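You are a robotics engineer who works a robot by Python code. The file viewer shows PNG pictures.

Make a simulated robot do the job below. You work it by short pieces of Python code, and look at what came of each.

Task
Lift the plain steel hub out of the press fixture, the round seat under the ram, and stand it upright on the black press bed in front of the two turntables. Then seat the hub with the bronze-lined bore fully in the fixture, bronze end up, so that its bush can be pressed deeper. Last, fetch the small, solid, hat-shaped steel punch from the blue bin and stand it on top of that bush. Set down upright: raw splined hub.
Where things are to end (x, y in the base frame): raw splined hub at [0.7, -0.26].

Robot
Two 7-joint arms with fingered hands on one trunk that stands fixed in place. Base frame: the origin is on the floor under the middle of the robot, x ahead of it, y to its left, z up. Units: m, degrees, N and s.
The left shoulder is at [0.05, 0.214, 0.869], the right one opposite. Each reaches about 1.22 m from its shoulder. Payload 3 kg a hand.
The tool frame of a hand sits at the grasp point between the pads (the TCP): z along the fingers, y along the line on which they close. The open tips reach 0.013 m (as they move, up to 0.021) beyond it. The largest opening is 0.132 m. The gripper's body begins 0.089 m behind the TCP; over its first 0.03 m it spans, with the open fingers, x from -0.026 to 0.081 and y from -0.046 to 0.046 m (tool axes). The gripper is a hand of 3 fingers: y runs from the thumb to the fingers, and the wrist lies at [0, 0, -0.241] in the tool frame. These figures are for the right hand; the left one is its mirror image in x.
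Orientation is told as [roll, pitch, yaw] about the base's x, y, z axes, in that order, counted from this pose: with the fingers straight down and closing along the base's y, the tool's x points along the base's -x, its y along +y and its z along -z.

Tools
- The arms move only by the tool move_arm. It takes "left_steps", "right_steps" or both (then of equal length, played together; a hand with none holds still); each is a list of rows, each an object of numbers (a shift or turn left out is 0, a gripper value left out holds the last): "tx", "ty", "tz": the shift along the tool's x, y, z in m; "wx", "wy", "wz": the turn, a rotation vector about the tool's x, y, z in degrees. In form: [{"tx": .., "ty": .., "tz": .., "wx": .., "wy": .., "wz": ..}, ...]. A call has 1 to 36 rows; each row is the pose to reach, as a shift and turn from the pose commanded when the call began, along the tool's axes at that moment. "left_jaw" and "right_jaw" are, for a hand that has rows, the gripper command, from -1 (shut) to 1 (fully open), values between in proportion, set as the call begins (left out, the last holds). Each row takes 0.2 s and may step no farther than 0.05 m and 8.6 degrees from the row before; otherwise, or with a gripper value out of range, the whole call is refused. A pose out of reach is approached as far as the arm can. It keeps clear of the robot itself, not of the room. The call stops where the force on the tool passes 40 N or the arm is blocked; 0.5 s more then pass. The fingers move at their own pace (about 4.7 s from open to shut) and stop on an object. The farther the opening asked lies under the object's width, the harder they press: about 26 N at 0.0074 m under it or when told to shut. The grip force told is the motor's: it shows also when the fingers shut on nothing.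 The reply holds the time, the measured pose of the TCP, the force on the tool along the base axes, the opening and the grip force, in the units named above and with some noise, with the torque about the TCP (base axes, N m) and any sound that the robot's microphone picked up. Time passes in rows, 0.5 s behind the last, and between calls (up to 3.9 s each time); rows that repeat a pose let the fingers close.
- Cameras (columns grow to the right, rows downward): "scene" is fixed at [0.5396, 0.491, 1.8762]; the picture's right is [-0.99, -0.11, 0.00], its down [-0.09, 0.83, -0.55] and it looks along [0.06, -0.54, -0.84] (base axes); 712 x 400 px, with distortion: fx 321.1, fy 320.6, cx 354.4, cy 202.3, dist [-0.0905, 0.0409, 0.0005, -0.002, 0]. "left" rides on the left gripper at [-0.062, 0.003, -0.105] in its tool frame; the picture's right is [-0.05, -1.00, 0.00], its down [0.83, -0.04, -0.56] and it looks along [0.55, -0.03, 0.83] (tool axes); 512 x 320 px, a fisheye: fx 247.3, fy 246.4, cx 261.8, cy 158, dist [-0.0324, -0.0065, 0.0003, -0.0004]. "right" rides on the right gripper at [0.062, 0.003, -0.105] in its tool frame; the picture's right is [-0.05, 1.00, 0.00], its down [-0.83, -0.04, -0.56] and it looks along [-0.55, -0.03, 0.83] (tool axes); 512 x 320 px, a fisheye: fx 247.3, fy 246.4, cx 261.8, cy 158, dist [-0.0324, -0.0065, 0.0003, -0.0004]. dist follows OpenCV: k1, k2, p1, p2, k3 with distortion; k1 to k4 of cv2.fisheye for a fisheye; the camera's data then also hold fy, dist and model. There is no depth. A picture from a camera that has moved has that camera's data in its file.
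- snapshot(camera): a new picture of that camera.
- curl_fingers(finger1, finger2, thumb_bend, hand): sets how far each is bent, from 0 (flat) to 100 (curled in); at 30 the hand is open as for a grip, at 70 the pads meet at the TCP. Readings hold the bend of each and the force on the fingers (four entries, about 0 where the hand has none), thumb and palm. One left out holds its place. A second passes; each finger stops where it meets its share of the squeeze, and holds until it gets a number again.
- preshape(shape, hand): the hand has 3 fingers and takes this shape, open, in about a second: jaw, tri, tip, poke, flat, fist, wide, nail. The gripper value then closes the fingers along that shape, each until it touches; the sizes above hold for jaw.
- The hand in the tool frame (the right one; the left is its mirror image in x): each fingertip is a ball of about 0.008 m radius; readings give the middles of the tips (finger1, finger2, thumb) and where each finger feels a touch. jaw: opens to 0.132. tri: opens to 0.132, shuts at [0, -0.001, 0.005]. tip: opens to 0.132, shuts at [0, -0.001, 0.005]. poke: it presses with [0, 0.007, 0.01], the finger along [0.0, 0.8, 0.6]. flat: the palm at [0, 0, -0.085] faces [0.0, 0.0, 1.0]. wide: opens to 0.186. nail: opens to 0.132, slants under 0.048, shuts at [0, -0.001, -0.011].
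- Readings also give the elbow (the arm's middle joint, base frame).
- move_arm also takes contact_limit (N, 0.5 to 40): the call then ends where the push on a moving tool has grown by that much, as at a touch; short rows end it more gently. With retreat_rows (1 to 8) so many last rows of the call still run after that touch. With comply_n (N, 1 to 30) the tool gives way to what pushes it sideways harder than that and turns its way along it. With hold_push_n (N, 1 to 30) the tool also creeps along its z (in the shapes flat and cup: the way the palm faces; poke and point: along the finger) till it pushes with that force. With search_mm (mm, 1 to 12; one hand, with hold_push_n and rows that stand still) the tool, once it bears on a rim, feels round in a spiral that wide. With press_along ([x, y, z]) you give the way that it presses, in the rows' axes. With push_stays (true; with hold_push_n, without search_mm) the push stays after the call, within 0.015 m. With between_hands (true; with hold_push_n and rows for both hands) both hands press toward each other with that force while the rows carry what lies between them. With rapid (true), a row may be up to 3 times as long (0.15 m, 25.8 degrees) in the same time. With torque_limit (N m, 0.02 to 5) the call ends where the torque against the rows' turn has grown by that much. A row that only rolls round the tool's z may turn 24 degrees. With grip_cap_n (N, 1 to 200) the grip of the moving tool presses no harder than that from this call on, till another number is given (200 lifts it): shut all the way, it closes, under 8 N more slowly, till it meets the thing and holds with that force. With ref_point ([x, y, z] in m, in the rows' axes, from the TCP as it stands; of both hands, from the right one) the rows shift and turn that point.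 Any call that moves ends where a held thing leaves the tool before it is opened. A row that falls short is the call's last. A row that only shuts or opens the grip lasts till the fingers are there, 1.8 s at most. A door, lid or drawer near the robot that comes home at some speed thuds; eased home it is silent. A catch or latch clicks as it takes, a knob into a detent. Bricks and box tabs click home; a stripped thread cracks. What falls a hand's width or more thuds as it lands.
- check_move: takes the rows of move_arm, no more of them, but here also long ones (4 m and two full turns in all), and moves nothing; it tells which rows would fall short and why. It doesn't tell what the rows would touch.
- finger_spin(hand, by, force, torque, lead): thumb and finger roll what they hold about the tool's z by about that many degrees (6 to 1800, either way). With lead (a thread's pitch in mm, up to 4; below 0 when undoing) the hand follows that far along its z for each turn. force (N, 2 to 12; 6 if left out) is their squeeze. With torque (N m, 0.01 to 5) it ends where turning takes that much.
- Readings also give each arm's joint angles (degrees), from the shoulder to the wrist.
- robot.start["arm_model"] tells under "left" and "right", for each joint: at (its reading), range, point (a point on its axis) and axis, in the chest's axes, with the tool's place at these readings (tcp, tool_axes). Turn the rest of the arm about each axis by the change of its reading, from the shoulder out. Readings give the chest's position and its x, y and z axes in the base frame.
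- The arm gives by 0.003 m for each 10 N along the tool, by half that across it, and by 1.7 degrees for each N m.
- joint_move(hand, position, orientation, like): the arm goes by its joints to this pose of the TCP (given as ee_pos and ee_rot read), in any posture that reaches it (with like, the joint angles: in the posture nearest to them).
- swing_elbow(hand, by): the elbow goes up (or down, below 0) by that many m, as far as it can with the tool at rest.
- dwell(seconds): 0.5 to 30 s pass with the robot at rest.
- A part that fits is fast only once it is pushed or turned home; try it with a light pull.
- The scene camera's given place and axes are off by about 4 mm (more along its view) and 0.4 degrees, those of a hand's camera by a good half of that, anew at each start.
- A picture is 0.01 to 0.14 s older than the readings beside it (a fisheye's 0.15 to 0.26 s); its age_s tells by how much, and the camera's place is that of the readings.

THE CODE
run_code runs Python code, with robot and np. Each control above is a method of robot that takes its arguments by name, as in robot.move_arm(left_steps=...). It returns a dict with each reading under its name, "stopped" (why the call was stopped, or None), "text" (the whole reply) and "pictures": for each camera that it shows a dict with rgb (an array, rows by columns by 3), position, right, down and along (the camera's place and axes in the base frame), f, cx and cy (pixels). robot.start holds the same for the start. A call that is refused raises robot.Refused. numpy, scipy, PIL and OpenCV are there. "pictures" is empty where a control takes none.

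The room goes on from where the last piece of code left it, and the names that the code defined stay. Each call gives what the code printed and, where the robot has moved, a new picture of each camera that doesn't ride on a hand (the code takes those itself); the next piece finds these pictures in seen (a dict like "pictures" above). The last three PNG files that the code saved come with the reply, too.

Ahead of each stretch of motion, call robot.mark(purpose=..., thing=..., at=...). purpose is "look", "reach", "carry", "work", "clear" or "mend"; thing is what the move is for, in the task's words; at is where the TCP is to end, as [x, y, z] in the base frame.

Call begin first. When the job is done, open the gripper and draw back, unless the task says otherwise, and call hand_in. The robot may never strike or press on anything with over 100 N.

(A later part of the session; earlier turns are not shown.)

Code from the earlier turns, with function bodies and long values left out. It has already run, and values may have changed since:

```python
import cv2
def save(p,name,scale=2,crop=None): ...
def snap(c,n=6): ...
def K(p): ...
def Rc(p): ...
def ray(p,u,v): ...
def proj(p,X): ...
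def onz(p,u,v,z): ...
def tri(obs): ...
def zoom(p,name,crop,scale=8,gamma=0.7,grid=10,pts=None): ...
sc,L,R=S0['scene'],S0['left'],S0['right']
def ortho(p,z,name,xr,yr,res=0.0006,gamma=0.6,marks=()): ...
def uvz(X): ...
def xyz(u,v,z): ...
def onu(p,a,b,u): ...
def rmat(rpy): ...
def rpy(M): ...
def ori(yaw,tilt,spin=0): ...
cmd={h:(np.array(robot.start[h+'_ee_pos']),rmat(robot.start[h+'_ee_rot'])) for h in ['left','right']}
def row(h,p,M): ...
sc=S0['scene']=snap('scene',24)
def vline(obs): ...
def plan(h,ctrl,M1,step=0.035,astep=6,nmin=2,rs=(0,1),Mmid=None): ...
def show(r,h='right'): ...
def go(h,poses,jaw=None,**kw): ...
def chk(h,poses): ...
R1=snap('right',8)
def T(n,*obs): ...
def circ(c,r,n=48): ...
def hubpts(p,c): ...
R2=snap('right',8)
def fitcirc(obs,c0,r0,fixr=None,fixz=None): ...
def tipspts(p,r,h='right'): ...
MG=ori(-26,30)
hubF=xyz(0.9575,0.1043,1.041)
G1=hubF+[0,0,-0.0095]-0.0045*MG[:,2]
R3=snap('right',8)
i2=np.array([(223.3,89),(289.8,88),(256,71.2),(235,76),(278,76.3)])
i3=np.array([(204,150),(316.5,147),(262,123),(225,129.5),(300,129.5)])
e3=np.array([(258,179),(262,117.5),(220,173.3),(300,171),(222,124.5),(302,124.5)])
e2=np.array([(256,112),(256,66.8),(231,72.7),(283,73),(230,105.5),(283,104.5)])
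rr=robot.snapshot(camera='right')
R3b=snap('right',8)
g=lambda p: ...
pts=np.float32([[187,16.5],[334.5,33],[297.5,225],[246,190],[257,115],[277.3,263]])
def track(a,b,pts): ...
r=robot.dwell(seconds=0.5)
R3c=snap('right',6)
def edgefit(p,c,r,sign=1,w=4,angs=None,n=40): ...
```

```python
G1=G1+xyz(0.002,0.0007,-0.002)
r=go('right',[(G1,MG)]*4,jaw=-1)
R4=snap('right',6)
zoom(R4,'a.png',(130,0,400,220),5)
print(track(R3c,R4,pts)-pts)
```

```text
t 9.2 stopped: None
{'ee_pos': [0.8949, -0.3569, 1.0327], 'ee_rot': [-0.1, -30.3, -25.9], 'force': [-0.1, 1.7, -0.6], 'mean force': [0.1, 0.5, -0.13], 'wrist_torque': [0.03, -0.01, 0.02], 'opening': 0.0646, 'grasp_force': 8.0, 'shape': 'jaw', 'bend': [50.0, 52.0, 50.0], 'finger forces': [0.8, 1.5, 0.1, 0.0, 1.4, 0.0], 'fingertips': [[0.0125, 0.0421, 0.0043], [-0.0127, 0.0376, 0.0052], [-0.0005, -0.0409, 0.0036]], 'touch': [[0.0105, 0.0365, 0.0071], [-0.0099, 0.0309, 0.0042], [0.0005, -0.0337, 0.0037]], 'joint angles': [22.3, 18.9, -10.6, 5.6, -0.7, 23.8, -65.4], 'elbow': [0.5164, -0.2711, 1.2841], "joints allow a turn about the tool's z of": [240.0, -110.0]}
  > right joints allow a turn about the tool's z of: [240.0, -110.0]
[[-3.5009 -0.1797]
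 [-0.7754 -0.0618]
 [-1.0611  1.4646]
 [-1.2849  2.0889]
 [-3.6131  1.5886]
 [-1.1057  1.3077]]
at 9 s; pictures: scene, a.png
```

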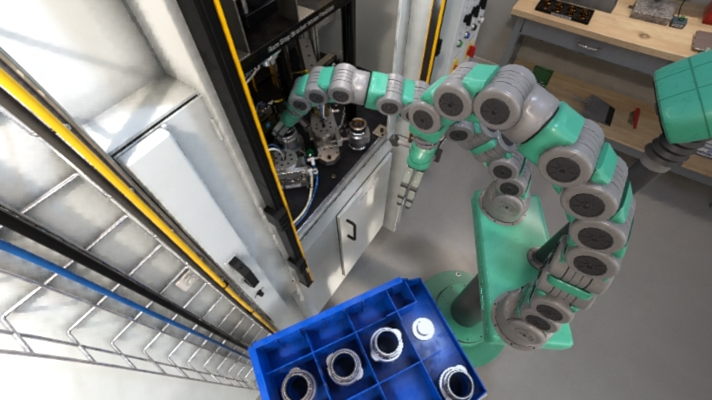

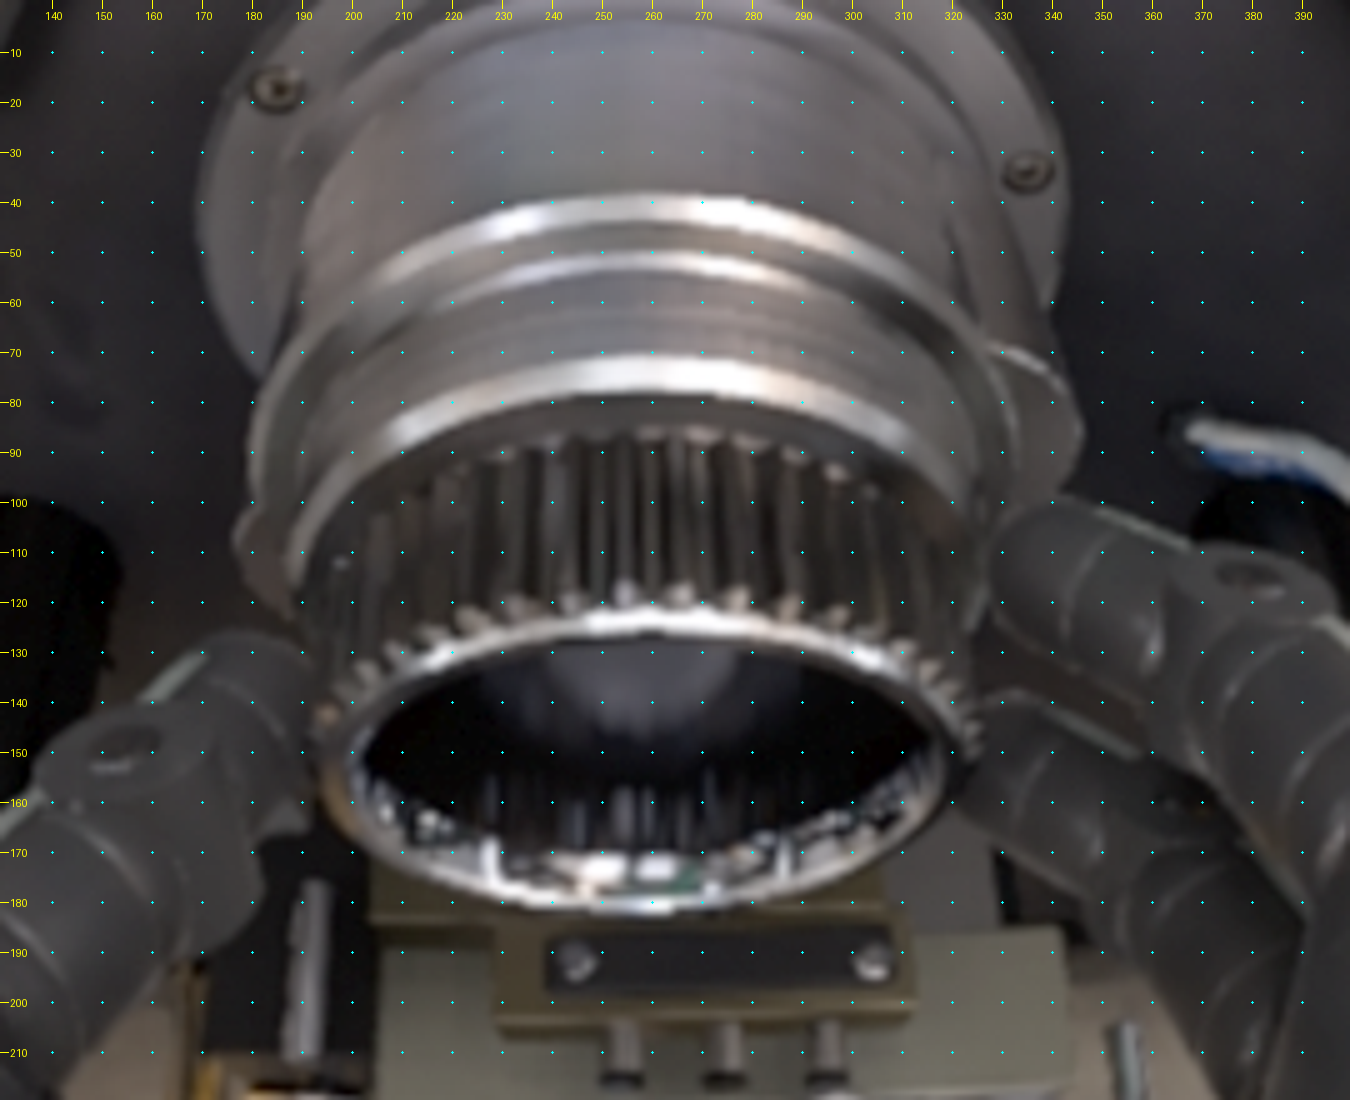

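```python
r=go('right',[(G1,MG)]*2)
R4=snap('right',6); r4=r
if r['right_grasp_force']>18:
    robot.mark(purpose='carry',thing='raw splined hub',at=[0.695,-0.255,1.02])
    r=go('right',[(G1+[0,0,d],MG) for d in [0.003,0.008,0.015,0.024,0.034,0.045,0.056,0.065,0.07]])
    R5=snap('right',6)
    zoom(R4,'a.png',(130,0,400,220),5)
    zoom(R5,'b.png',(130,0,400,220),5)
    zoom(snap('scene',6),'c.png',(255,70,395,200),8)
```

```text
t 9.8 stopped: None
{'ee_pos': [0.8949, -0.3574, 1.0344], 'ee_rot': [0.2, -30.1, -26.1], 'force': [0.1, -0.3, 0.1], 'mean force': [0.18, 0.47, 0.27], 'wrist_torque': [0.23, -0.03, 0.08], 'opening': 0.0603, 'grasp_force': 25.9, 'shape': 'jaw', 'bend': [51.0, 53.0, 52.0], 'finger forces': [12.4, 12.8, 0.1, 0.0, 25.5, 0.0], 'fingertips': [[0.012, 0.0405, 0.0049], [-0.012, 0.0366, 0.0054], [0.0002, -0.0396, 0.0036]], 'touch': [[0.012, 0.0355, 0.0074], [-0.0102, 0.032, 0.0037], [0.0002, -0.0327, 0.0047]], 'joint angles': [22.3, 18.9, -10.5, 5.6, -0.4, 23.8, -65.6], 'elbow': [0.5146, -0.2744, 1.2846], "joints allow a turn about the tool's z of": [240.0, -110.0]}
  > right joints allow a turn about the tool's z of: [240.0, -110.0]
t 11.4 stopped: stopped in row 7 (right hand): the held thing left the tool; the commanded pose is now the measured one
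{'ee_pos': [0.8945, -0.3566, 1.0832], 'ee_rot': [-0.2, -30.3, -26.0], 'force': [0.0, 0.7, 0.2], 'wrist_torque': [-0.04, 0.01, -0.01], 'opening': 0.0221, 'grasp_force': 0.1, 'shape': 'jaw', 'bend': [64.0, 66.0, 64.0], 'finger forces': [0.0, 0.0, 0.0, 0.0, 0.1, 0.1], 'fingertips': [[0.0117, 0.0191, 0.004], [-0.0117, 0.0165, 0.0036], [0.0001, -0.0179, 0.0035]], 'joint angles': [21.9, 19.9, -9.8, 1.8, -2.0, 27.9, -66.6], 'elbow': [0.5191, -0.2789, 1.2909], "joints allow a turn about the tool's z of": [250.0, -100.0]}
  > right joints allow a turn about the tool's z of: [250.0, -100.0]
  > stopped in row 7 (right hand): the held thing left the tool; the commanded pose is now the measured one
at 12 s; pictures: scene, a.png, b.png, c.png
```

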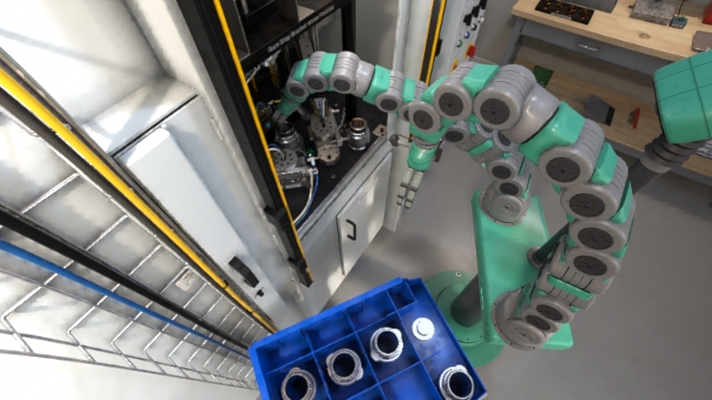

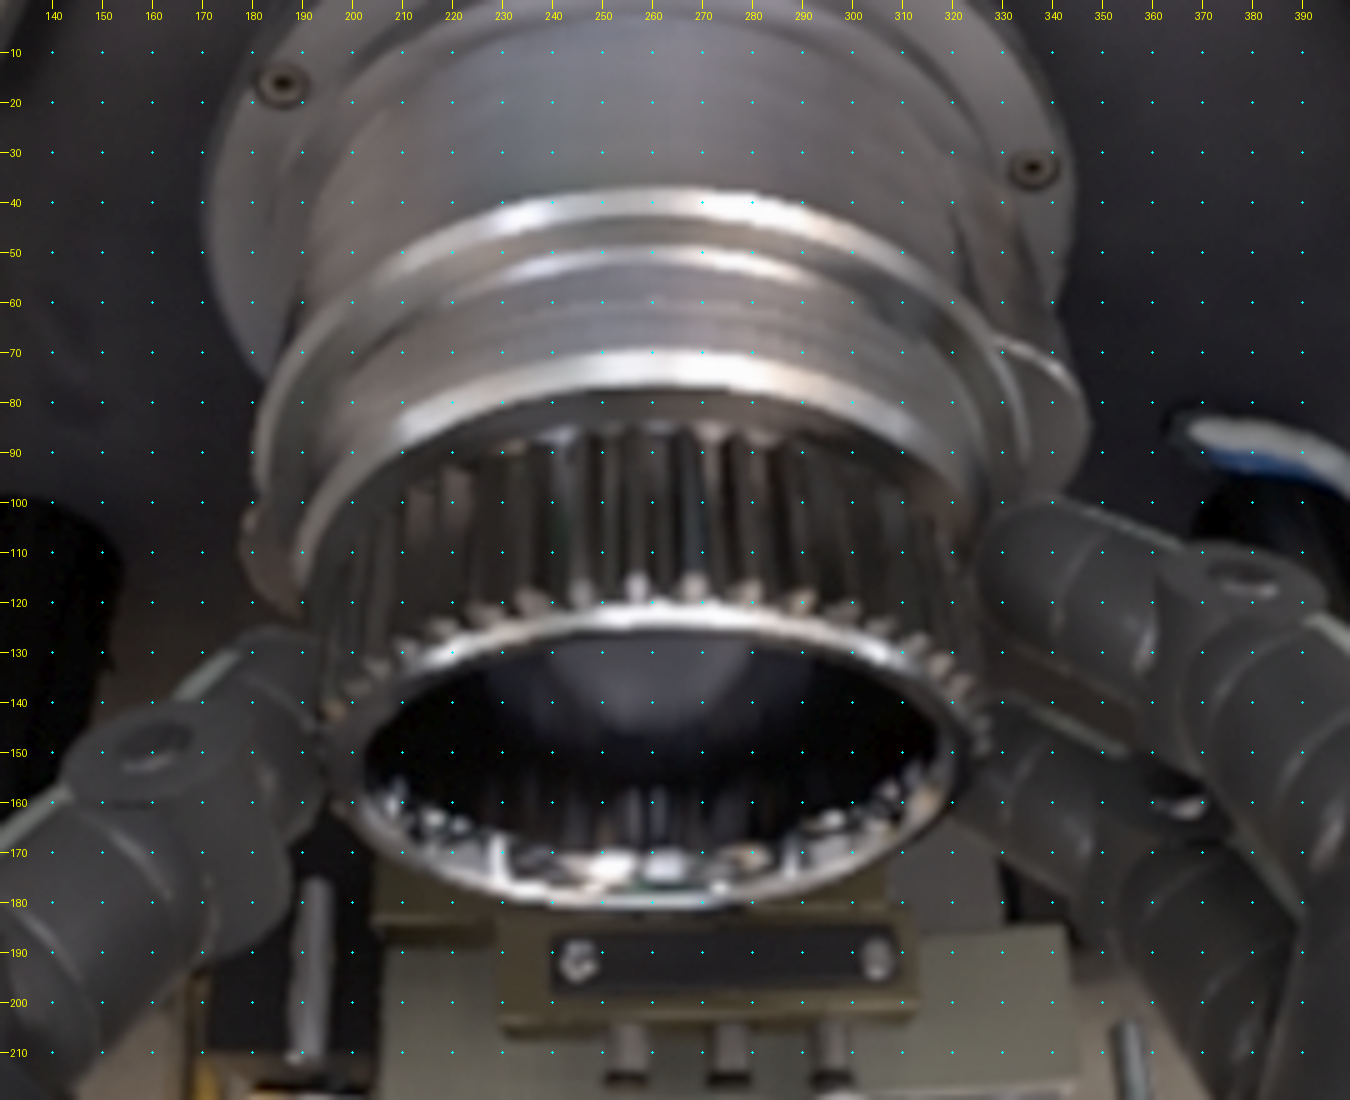

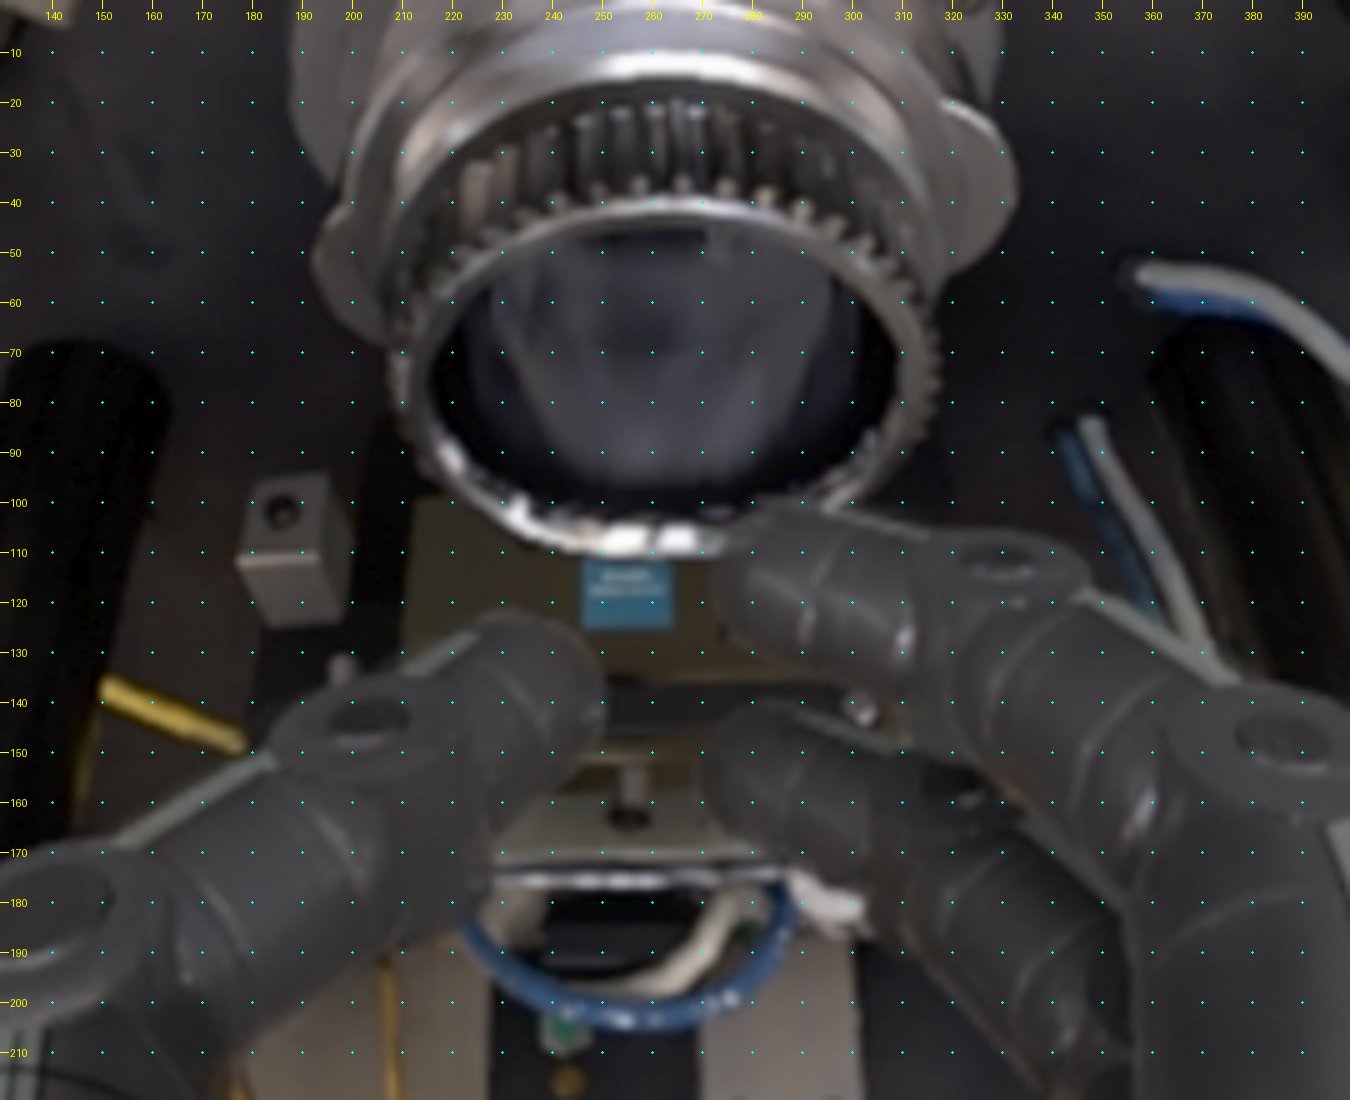

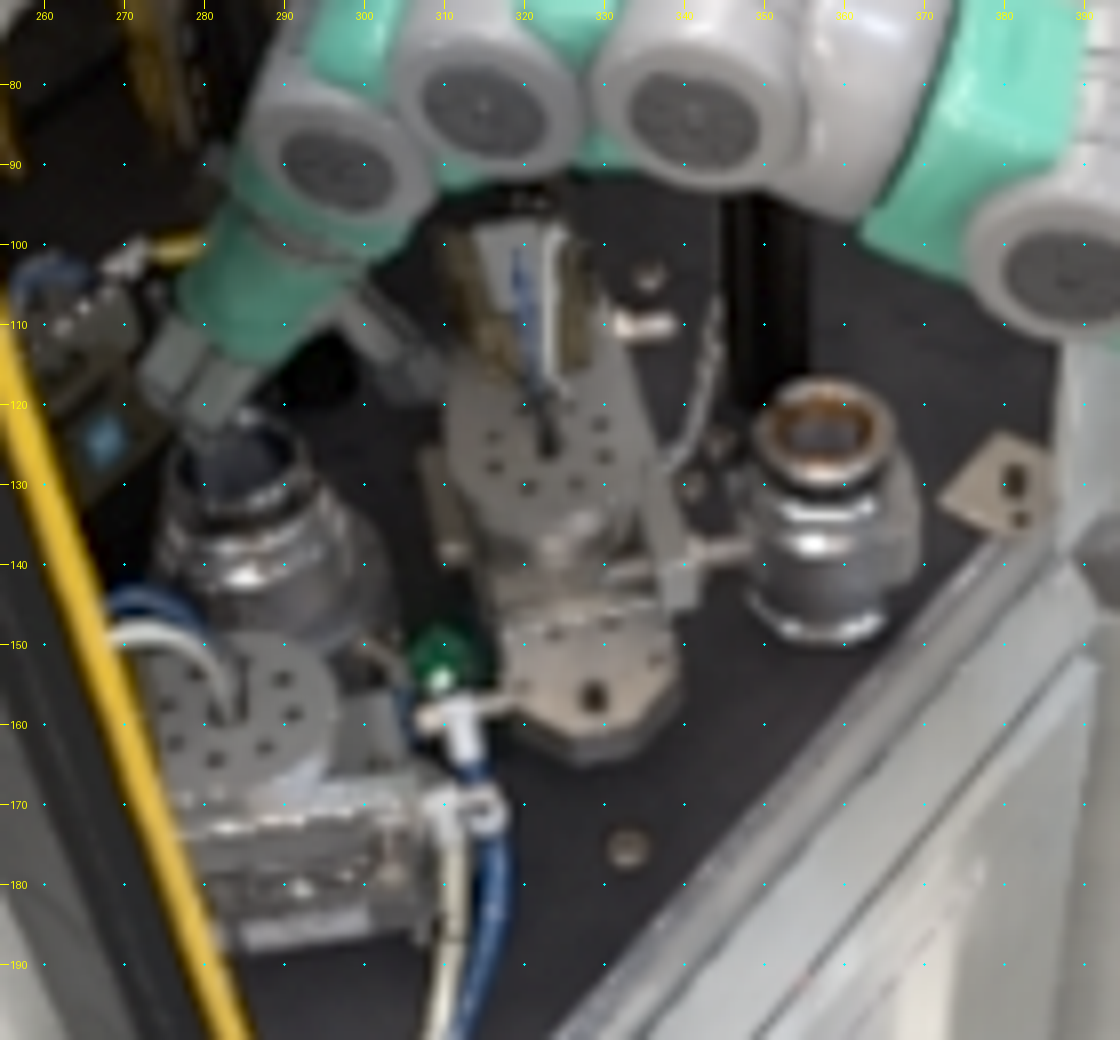

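```python
G2=np.array([0.8946,-0.3572,1.0225])
robot.mark(purpose='mend',thing='raw splined hub',at=G2.tolist())
p0=cmd['right'][0]
P=[(p0+(G2+[0,0,0.035]-p0)*f,MG) for f in np.linspace(0.1,1,11)]
r=go('right',P,jaw=0.45)
R6=snap('right',4)
print(r['right_opening'])
if r['right_opening']>0.078:
    r=go('right',[(G2+[0,0,d],MG) for d in [0.026,0.016,0.008,0.002,0,0]])
    R7=snap('right',4); zoom(R7,'a.png',(130,0,400,220),5)
```

```text
t 14.8 stopped: None
{'ee_pos': [0.895, -0.3568, 1.0583], 'ee_rot': [-0.2, -30.3, -26.0], 'force': [-0.9, -0.4, -1.0], 'wrist_torque': [0.04, -0.04, -0.02], 'opening': 0.0948, 'grasp_force': 0.0, 'shape': 'jaw', 'bend': [41.0, 41.0, 42.0], 'finger forces': [0.0, 0.0, 0.1, 0.1, 0.1, 0.0], 'fingertips': [[0.0122, 0.0555, 0.005], [-0.0122, 0.056, 0.0057], [0.0001, -0.0579, 0.0047]], 'joint angles': [22.1, 19.2, -10.1, 3.9, -1.3, 25.7, -66.1], 'elbow': [0.5172, -0.2754, 1.2917], "joints allow a turn about the tool's z of": [250.0, -110.0]}
  > right joints allow a turn about the tool's z of: [250.0, -110.0]
0.0948
t 16.1 stopped: None
{'ee_pos': [0.8951, -0.3578, 1.0242], 'ee_rot': [0.4, -29.9, -26.3], 'force': [-0.1, 0.4, 0.2], 'wrist_torque': [0.0, 0.02, -0.01], 'opening': 0.0948, 'grasp_force': 0.0, 'shape': 'jaw', 'bend': [41.0, 41.0, 42.0], 'finger forces': [0.0, 0.1, 0.0, 0.0, 0.0, 0.0], 'fingertips': [[0.0122, 0.0555, 0.005], [-0.0122, 0.056, 0.0057], [0.0001, -0.0579, 0.0047]], 'joint angles': [22.0, 18.9, -10.3, 6.0, -0.5, 23.3, -65.6], 'elbow': [0.5139, -0.2749, 1.2813], "joints allow a turn about the tool's z of": [240.0, -110.0]}
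  > right joints allow a turn about the tool's z of: [240.0, -110.0]
at 16 s; pictures: scene, a.png
```

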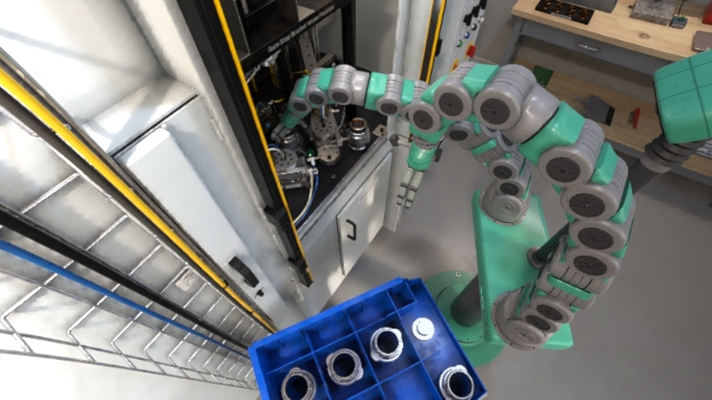

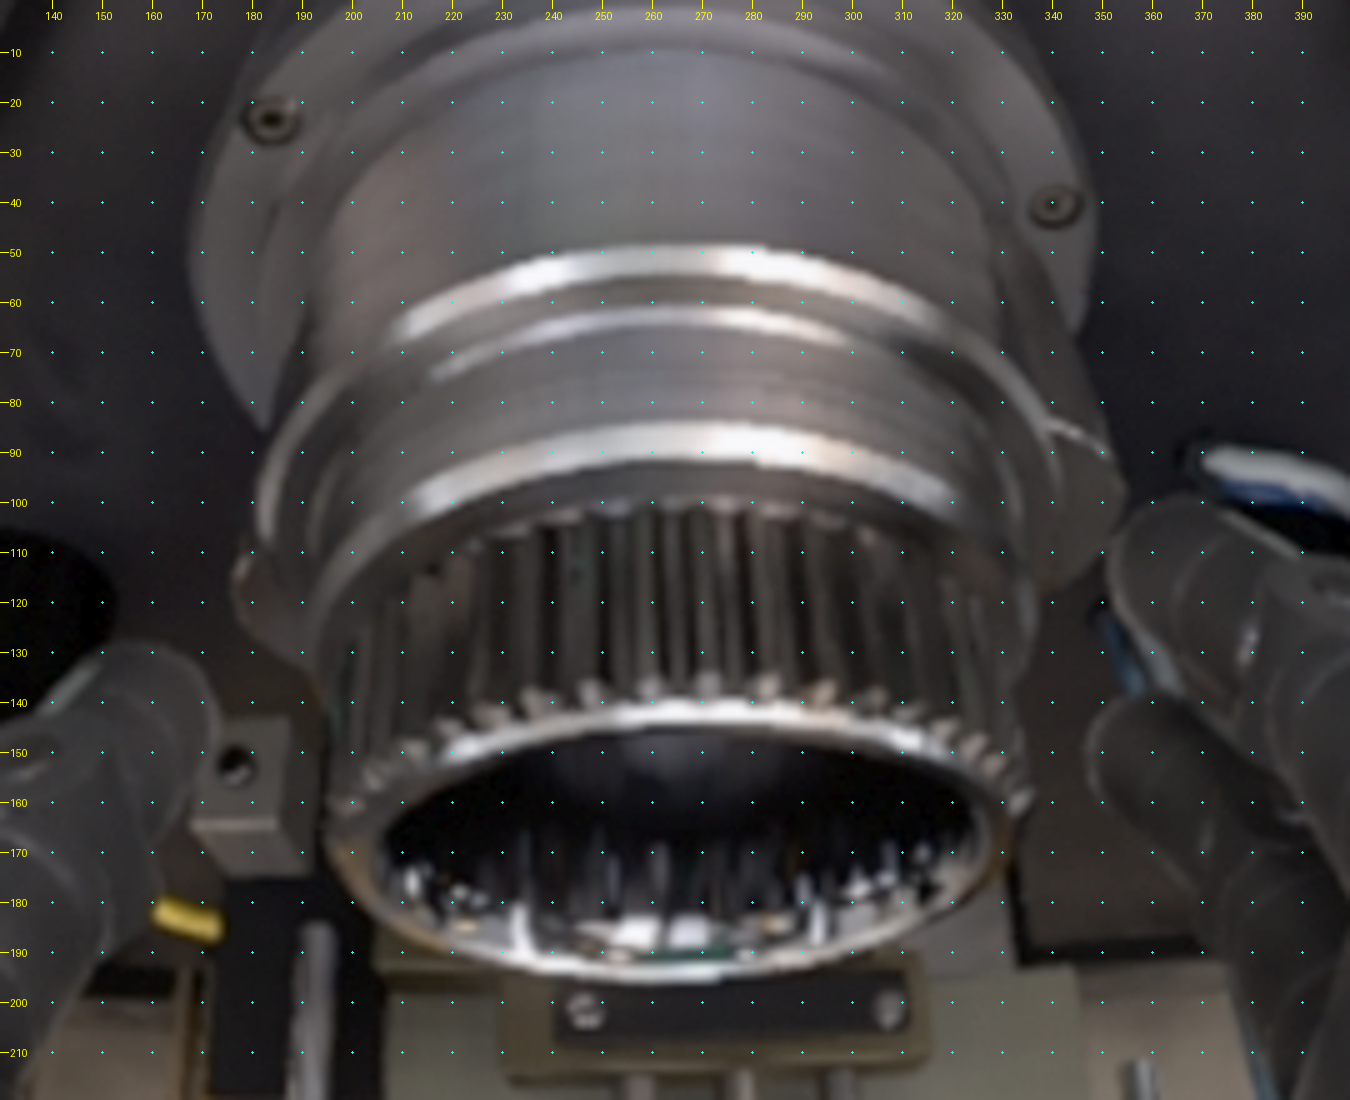

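```python
G2=G2+xyz(0,0.0015,-0.002)
r=go('right',[(G2,MG)]*7,jaw=-1); r8=r
R8=snap('right',4)
def tips(r):
    M=rmat(r['right_ee_rot'])
    for t,c in zip(r['right_fingertips'],r.get('right_touch',[None]*3)):
        print('   tip',uvz(np.array(r['right_ee_pos'])+M@t),'touch dir',uvz(M@(np.array(c)-t)) if c else None)
tips(r)
r=go('right',[(G2+[0,0,d],MG) for d in [0.002,0.004,0.006,0.006]]); tips(r)
R9=snap('right',4)
hp=np.float32([[184,23],[340,40],[271,139],[259,139],[232,102],[344,86]])
print(track(R8,R9,hp)-hp)
zoom(R8,'a.png',(130,0,400,220),4);zoom(R9,'b.png',(130,0,400,220),4)
```

```text
t 18.0 stopped: None
{'ee_pos': [0.8936, -0.3574, 1.0225], 'ee_rot': [0.3, -29.9, -26.3], 'force': [-0.8, -1.2, 1.0], 'mean force': [0.19, 0.26, 0.94], 'wrist_torque': [0.03, -0.05, 0.0], 'opening': 0.0739, 'grasp_force': 18.7, 'shape': 'jaw', 'bend': [45.0, 48.0, 49.0], 'finger forces': [1.0, 0.6, 0.0, 0.0, 2.2, 0.0], 'fingertips': [[0.0123, 0.0502, 0.0056], [-0.0121, 0.0435, 0.0058], [-0.0003, -0.0432, 0.0042]], 'touch': [[0.0151, 0.0496, 0.0105], [-0.0084, 0.0382, 0.0068], [-0.0001, -0.0348, 0.0039]], 'joint angles': [22.0, 18.8, -10.3, 6.2, -0.3, 23.1, -65.5], 'elbow': [0.5139, -0.2749, 1.2813], "joints allow a turn about the tool's z of": [240.0, -110.0]}
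  > right joints allow a turn about the tool's z of: [240.0, -110.0]
   tip [0.9473 0.1539 1.0117] touch dir [ 0.     -0.0006 -0.0056]
   tip [0.9688 0.1479 1.0237] touch dir [-0.0025 -0.0054 -0.0027]
   tip [0.9605 0.0609 1.0188] touch dir [-0.0006  0.0084  0.0002]
t 18.9 stopped: None
{'ee_pos': [0.8943, -0.3575, 1.0238], 'ee_rot': [0.8, -29.7, -26.6], 'force': [-0.7, -3.0, -8.5], 'wrist_torque': [0.2, -0.06, 0.01], 'opening': 0.0648, 'grasp_force': 26.0, 'shape': 'jaw', 'bend': [48.0, 51.0, 51.0], 'finger forces': [9.9, 14.1, 0.1, 0.1, 23.4, 0.0], 'fingertips': [[0.0122, 0.0444, 0.0054], [-0.0125, 0.0392, 0.0052], [0.0005, -0.04, 0.0049]], 'touch': [[0.0097, 0.039, 0.0062], [-0.0102, 0.0369, 0.0063], [0.0001, -0.0342, 0.0035]], 'joint angles': [21.9, 18.8, -10.2, 6.1, 0.0, 23.3, -65.6], 'elbow': [0.5149, -0.2739, 1.2812], "joints allow a turn about the tool's z of": [240.0, -110.0]}
  > right joints allow a turn about the tool's z of: [240.0, -110.0]
   tip [0.9481 0.1485 1.0136] touch dir [ 0.0027 -0.0053  0.0005]
   tip [0.9697 0.1438 1.026 ] touch dir [-0.0014 -0.0023 -0.0021]
   tip [0.9607 0.0643 1.0188] touch dir [-0.0005  0.0058  0.0015]
[[ 0.1954 -1.6824]
 [-1.9325 -2.3135]
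 [ 5.0933 -4.7674]
 [ 5.007  -4.6519]
 [ 4.0269 -3.4286]
 [ 1.4131 -2.7555]]
at 19 s; pictures: scene, a.png, b.png
```

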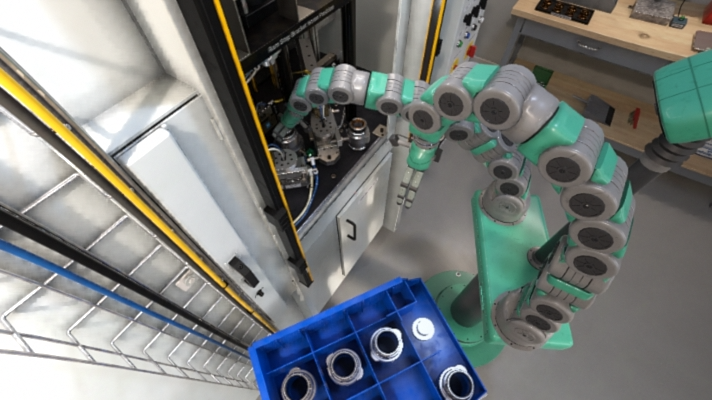

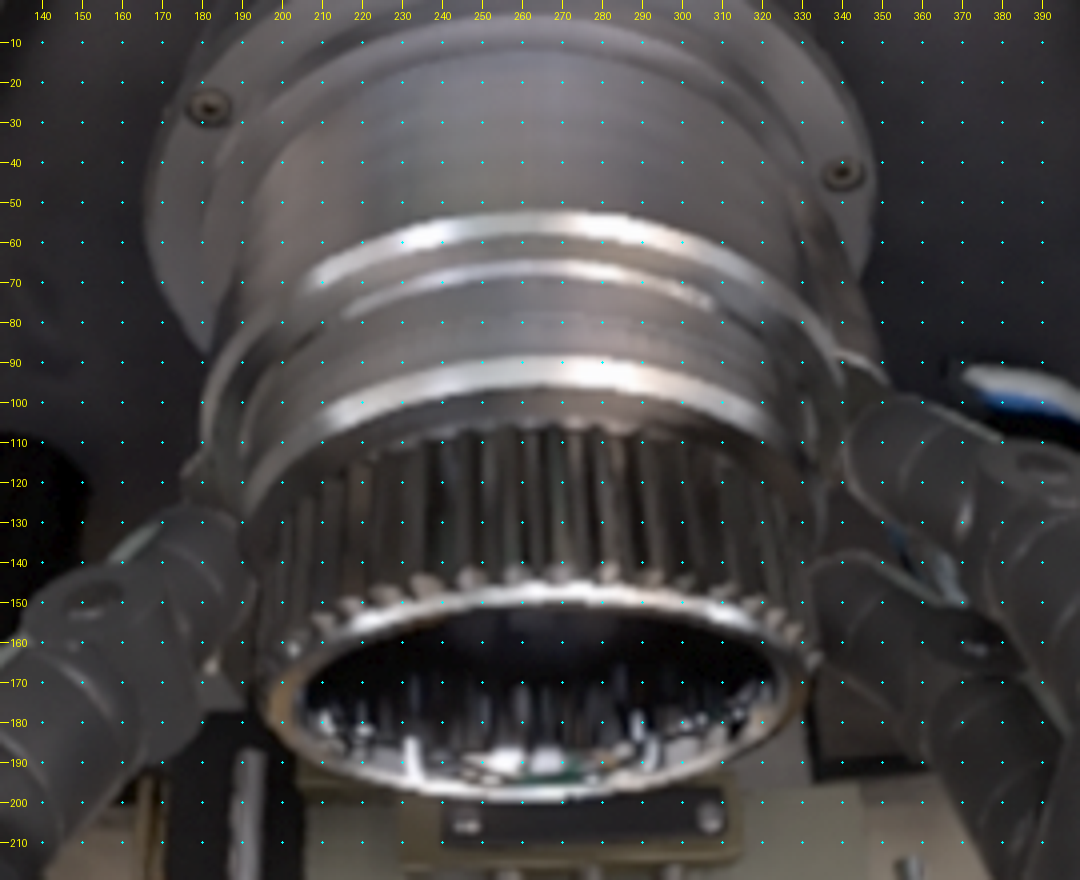

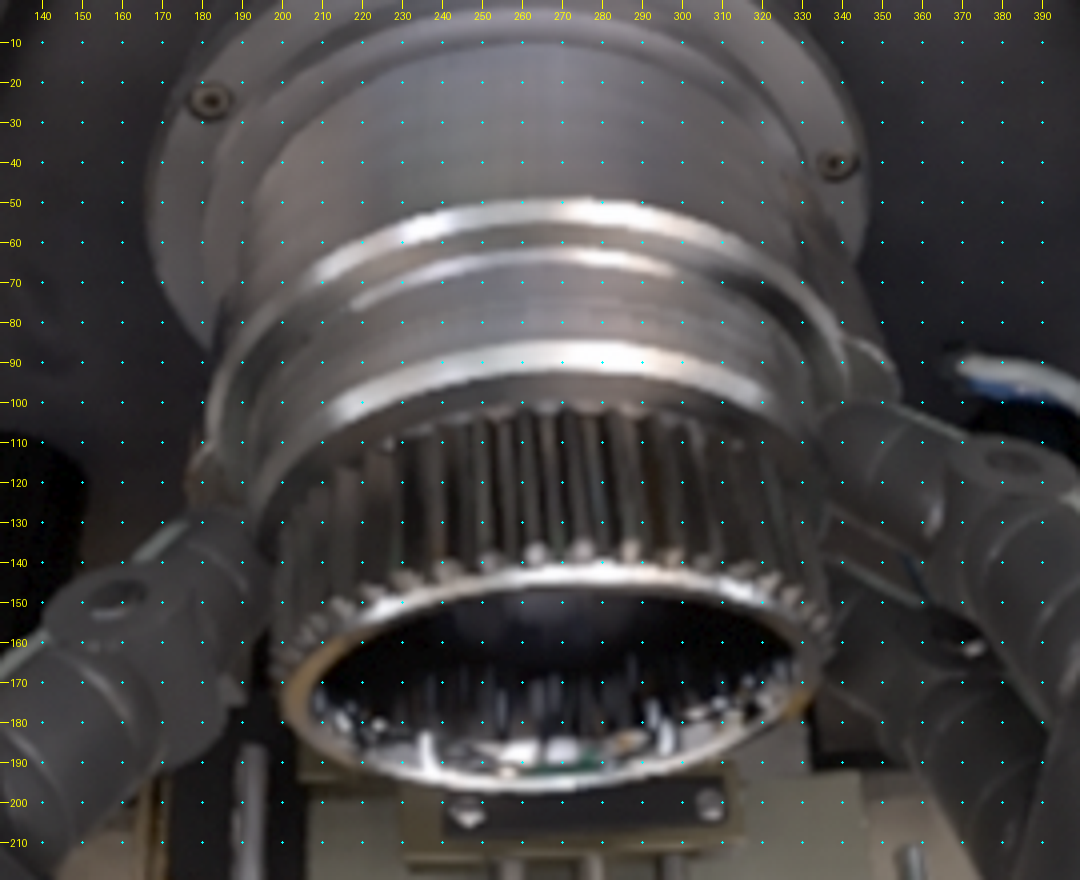

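```python
G2=G2+xyz(0,-0.002,0)
r=go('right',[(G2+[0,0,d],MG) for d in [0.008,0.010,0.012,0.012]]); tips(r)
R10=snap('right',4)
hp=np.float32([[182,25],[338,40],[275,137],[263,138],[246,104],[344,86]])
print(track(R9,R10,hp)-hp)
zoom(R10,'b.png',(130,0,400,220),4)
```

```text
t 19.9 stopped: None
{'ee_pos': [0.8947, -0.3582, 1.0275], 'ee_rot': [0.1, -29.7, -26.1], 'force': [-0.3, 0.3, -17.5], 'wrist_torque': [-0.05, 0.05, -0.01], 'opening': 0.065, 'grasp_force': 25.8, 'shape': 'jaw', 'bend': [48.0, 50.0, 52.0], 'finger forces': [11.0, 12.6, 0.0, 0.1, 22.1, 0.0], 'fingertips': [[0.012, 0.0449, 0.0062], [-0.0121, 0.0407, 0.0059], [0.0008, -0.039, 0.0041]], 'touch': [[0.0106, 0.0399, 0.0059], [-0.0105, 0.0354, 0.0056], [-0.0006, -0.0327, 0.0045]], 'joint angles': [22.0, 19.0, -10.3, 5.7, -0.6, 23.7, -65.8], 'elbow': [0.5157, -0.2745, 1.2799], "joints allow a turn about the tool's z of": [240.0, -110.0]}
  > right joints allow a turn about the tool's z of: [240.0, -110.0]
   tip [0.9493 0.1484 1.0162] touch dir [ 0.0012 -0.005   0.0009]
   tip [0.9702 0.1449 1.0284] touch dir [-0.0014 -0.0053 -0.0005]
   tip [0.9608 0.0648 1.0235] touch dir [0.0012 0.0063 0.0004]
[[ 3.9173 -3.7477]
 [ 2.6683 -2.2014]
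 [ 3.4837 -2.106 ]
 [ 3.5998 -1.8667]
 [ 3.1853 -1.2506]
 [ 1.0073 -1.464 ]]
at 20 s; pictures: scene, b.png
```

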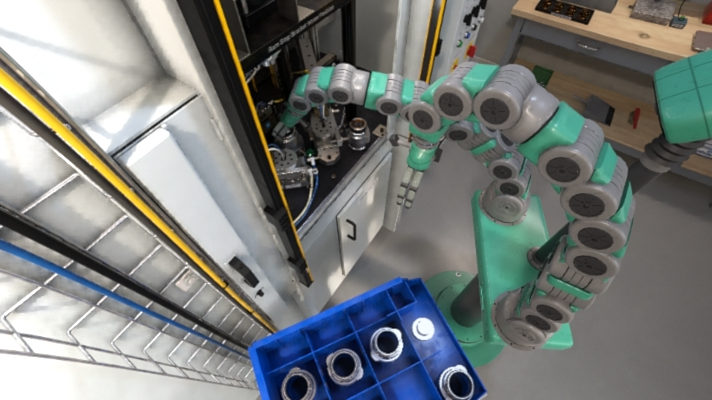

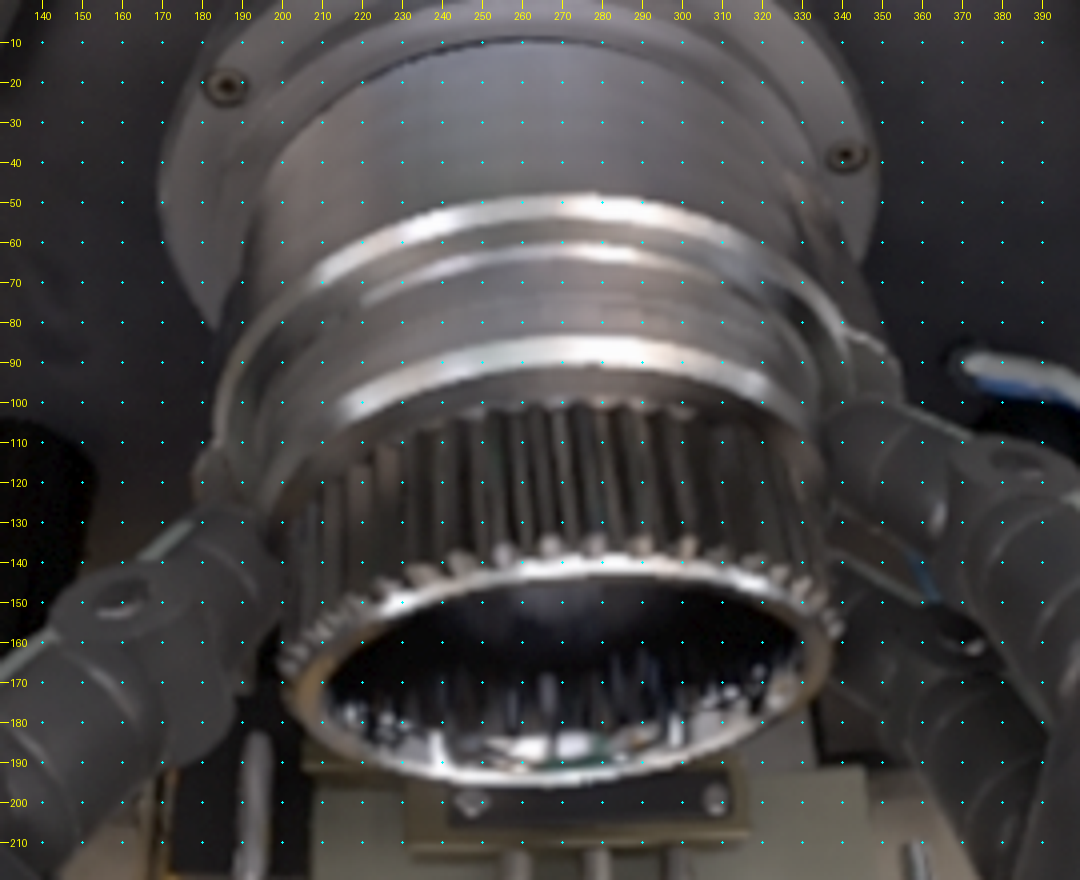

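```python
r=go('right',[(G2+[0,0,d],MG) for d in [0.014,0.017,0.020,0.020,0.020]]); tips(r)
R11=snap('right',4)
hp=np.float32([[186,21],[341,38],[278,135],[267,135],[246,104],[344,85],[217,149],[321,141]])
print(track(R10,R11,hp)-hp)
zoom(R11,'b.png',(130,0,400,220),4)
```

```text
t 20.9 stopped: None
{'ee_pos': [0.8944, -0.3573, 1.0412], 'ee_rot': [0.0, -29.8, -26.0], 'force': [0.1, 0.6, -17.7], 'mean force': [-0.29, 0.1, -17.36], 'wrist_torque': [-0.03, 0.08, 0.02], 'opening': 0.065, 'grasp_force': 26.0, 'shape': 'jaw', 'bend': [48.0, 50.0, 52.0], 'finger forces': [11.0, 12.4, 0.0, 0.0, 22.1, 0.0], 'fingertips': [[0.012, 0.0449, 0.0062], [-0.0121, 0.0407, 0.0059], [0.0008, -0.039, 0.0041]], 'touch': [[0.01, 0.0403, 0.006], [-0.0109, 0.0356, 0.0051], [0.0006, -0.0325, 0.0042]], 'joint angles': [21.9, 19.0, -10.1, 5.1, -0.8, 24.5, -66.0], 'elbow': [0.5139, -0.2758, 1.2858], "joints allow a turn about the tool's z of": [250.0, -110.0]}
  > right joints allow a turn about the tool's z of: [250.0, -110.0]
   tip [0.9486 0.149  1.0299] touch dir [ 0.0018 -0.0045  0.0012]
   tip [0.9695 0.1456 1.0421] touch dir [-0.0013 -0.0051  0.0001]
   tip [0.9602 0.0655 1.0372] touch dir [-0.      0.0065  0.    ]
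[[  6.2925 -10.8882]
 [ -5.9887 -11.6172]
 [ -0.3403  -0.0584]
 [ -0.2335  -0.104 ]
 [ -0.136   -0.2234]
 [  0.1856  -0.0721]
 [ -0.419   -0.2828]
 [ -0.2833   0.0425]]
at 21 s; pictures: scene, b.png
```

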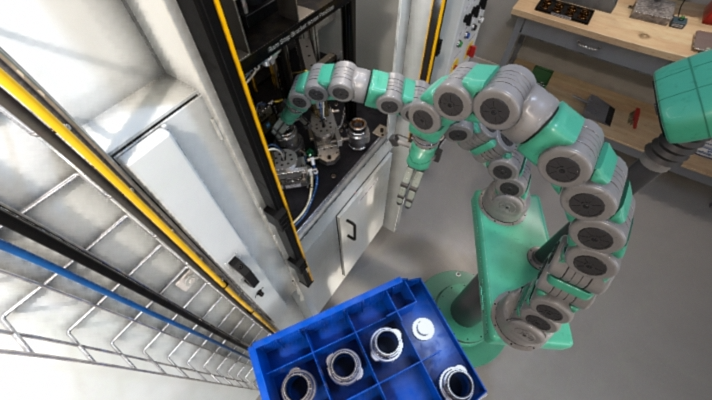

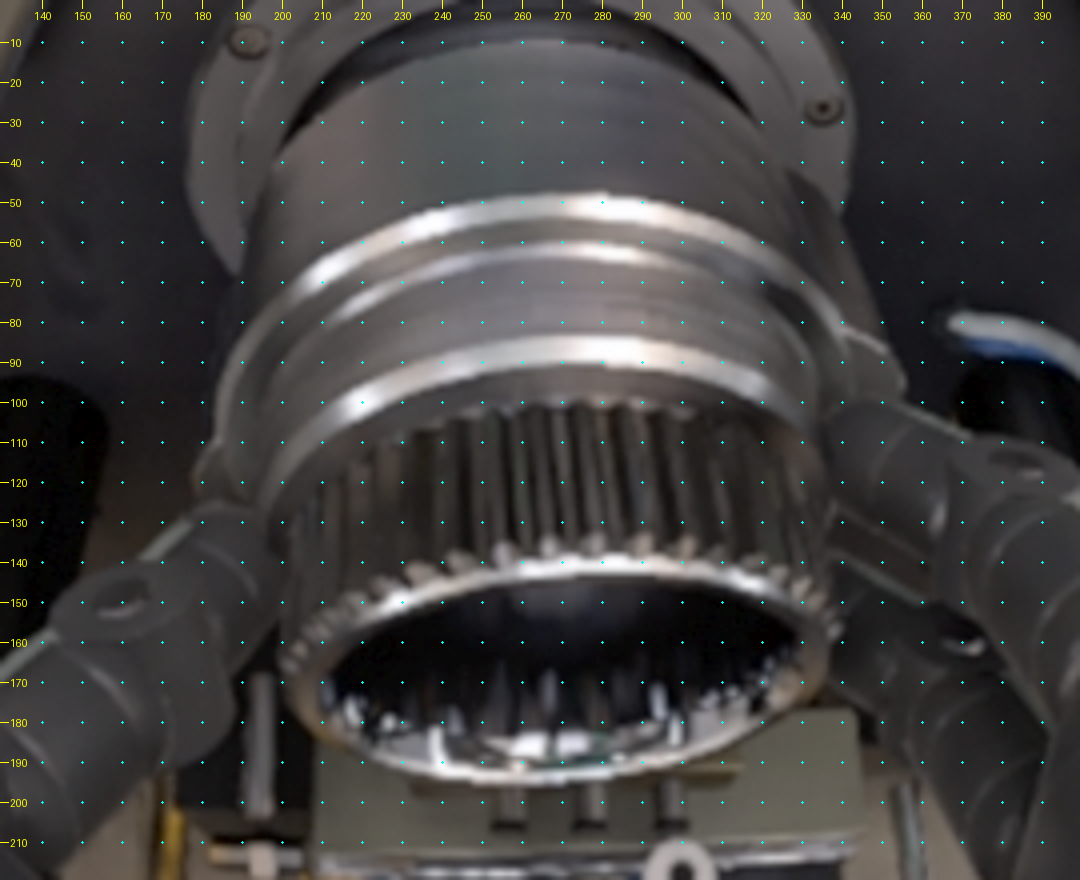

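```python
for a in [(251,41.5),(274,43),(283.5,53)]: X=onz(R1,*a,0.945);print('top',X,uvz(X))
for a in [(251,34),(273,35),(283,45),(301.3,25),(296,25),(307,25)]: X=onz(R1,*a,0.913);print('bot',X,uvz(X))
ortho(R1,0.913,'a.png',(0.58,0.85),(-0.48,-0.1),res=0.0003,marks=[(0.7,-0.26,0.036),(0.705,-0.249,0.036),(0.705,-0.249,0.043)])
ortho(R1,0.945,'b.png',(0.58,0.85),(-0.48,-0.1),res=0.0003,marks=[(0.705,-0.249,0.043),(0.705,-0.249,0.053)])
```

```text
top [ 0.6889 -0.3317  0.945 ] [0.764  0.0305 0.945 ]
top [ 0.7066 -0.2965  0.945 ] [0.7631 0.0699 0.945 ]
top [ 0.7362 -0.2883  0.945 ] [0.7854 0.0911 0.945 ]
bot [ 0.697  -0.3351  0.913 ] [0.7727 0.0314 0.913 ]
bot [ 0.7139 -0.2989  0.913 ] [0.7706 0.0713 0.913 ]
bot [ 0.745  -0.2891  0.913 ] [0.7936 0.0945 0.913 ]
bot [ 0.7065 -0.2437  0.913 ] [0.7382 0.1165 0.913 ]
bot [ 0.7037 -0.2527  0.913 ] [0.74   0.1072 0.913 ]
bot [ 0.7094 -0.2339  0.913 ] [0.7362 0.1265 0.913 ]
at 21 s; pictures: a.png, b.png
```

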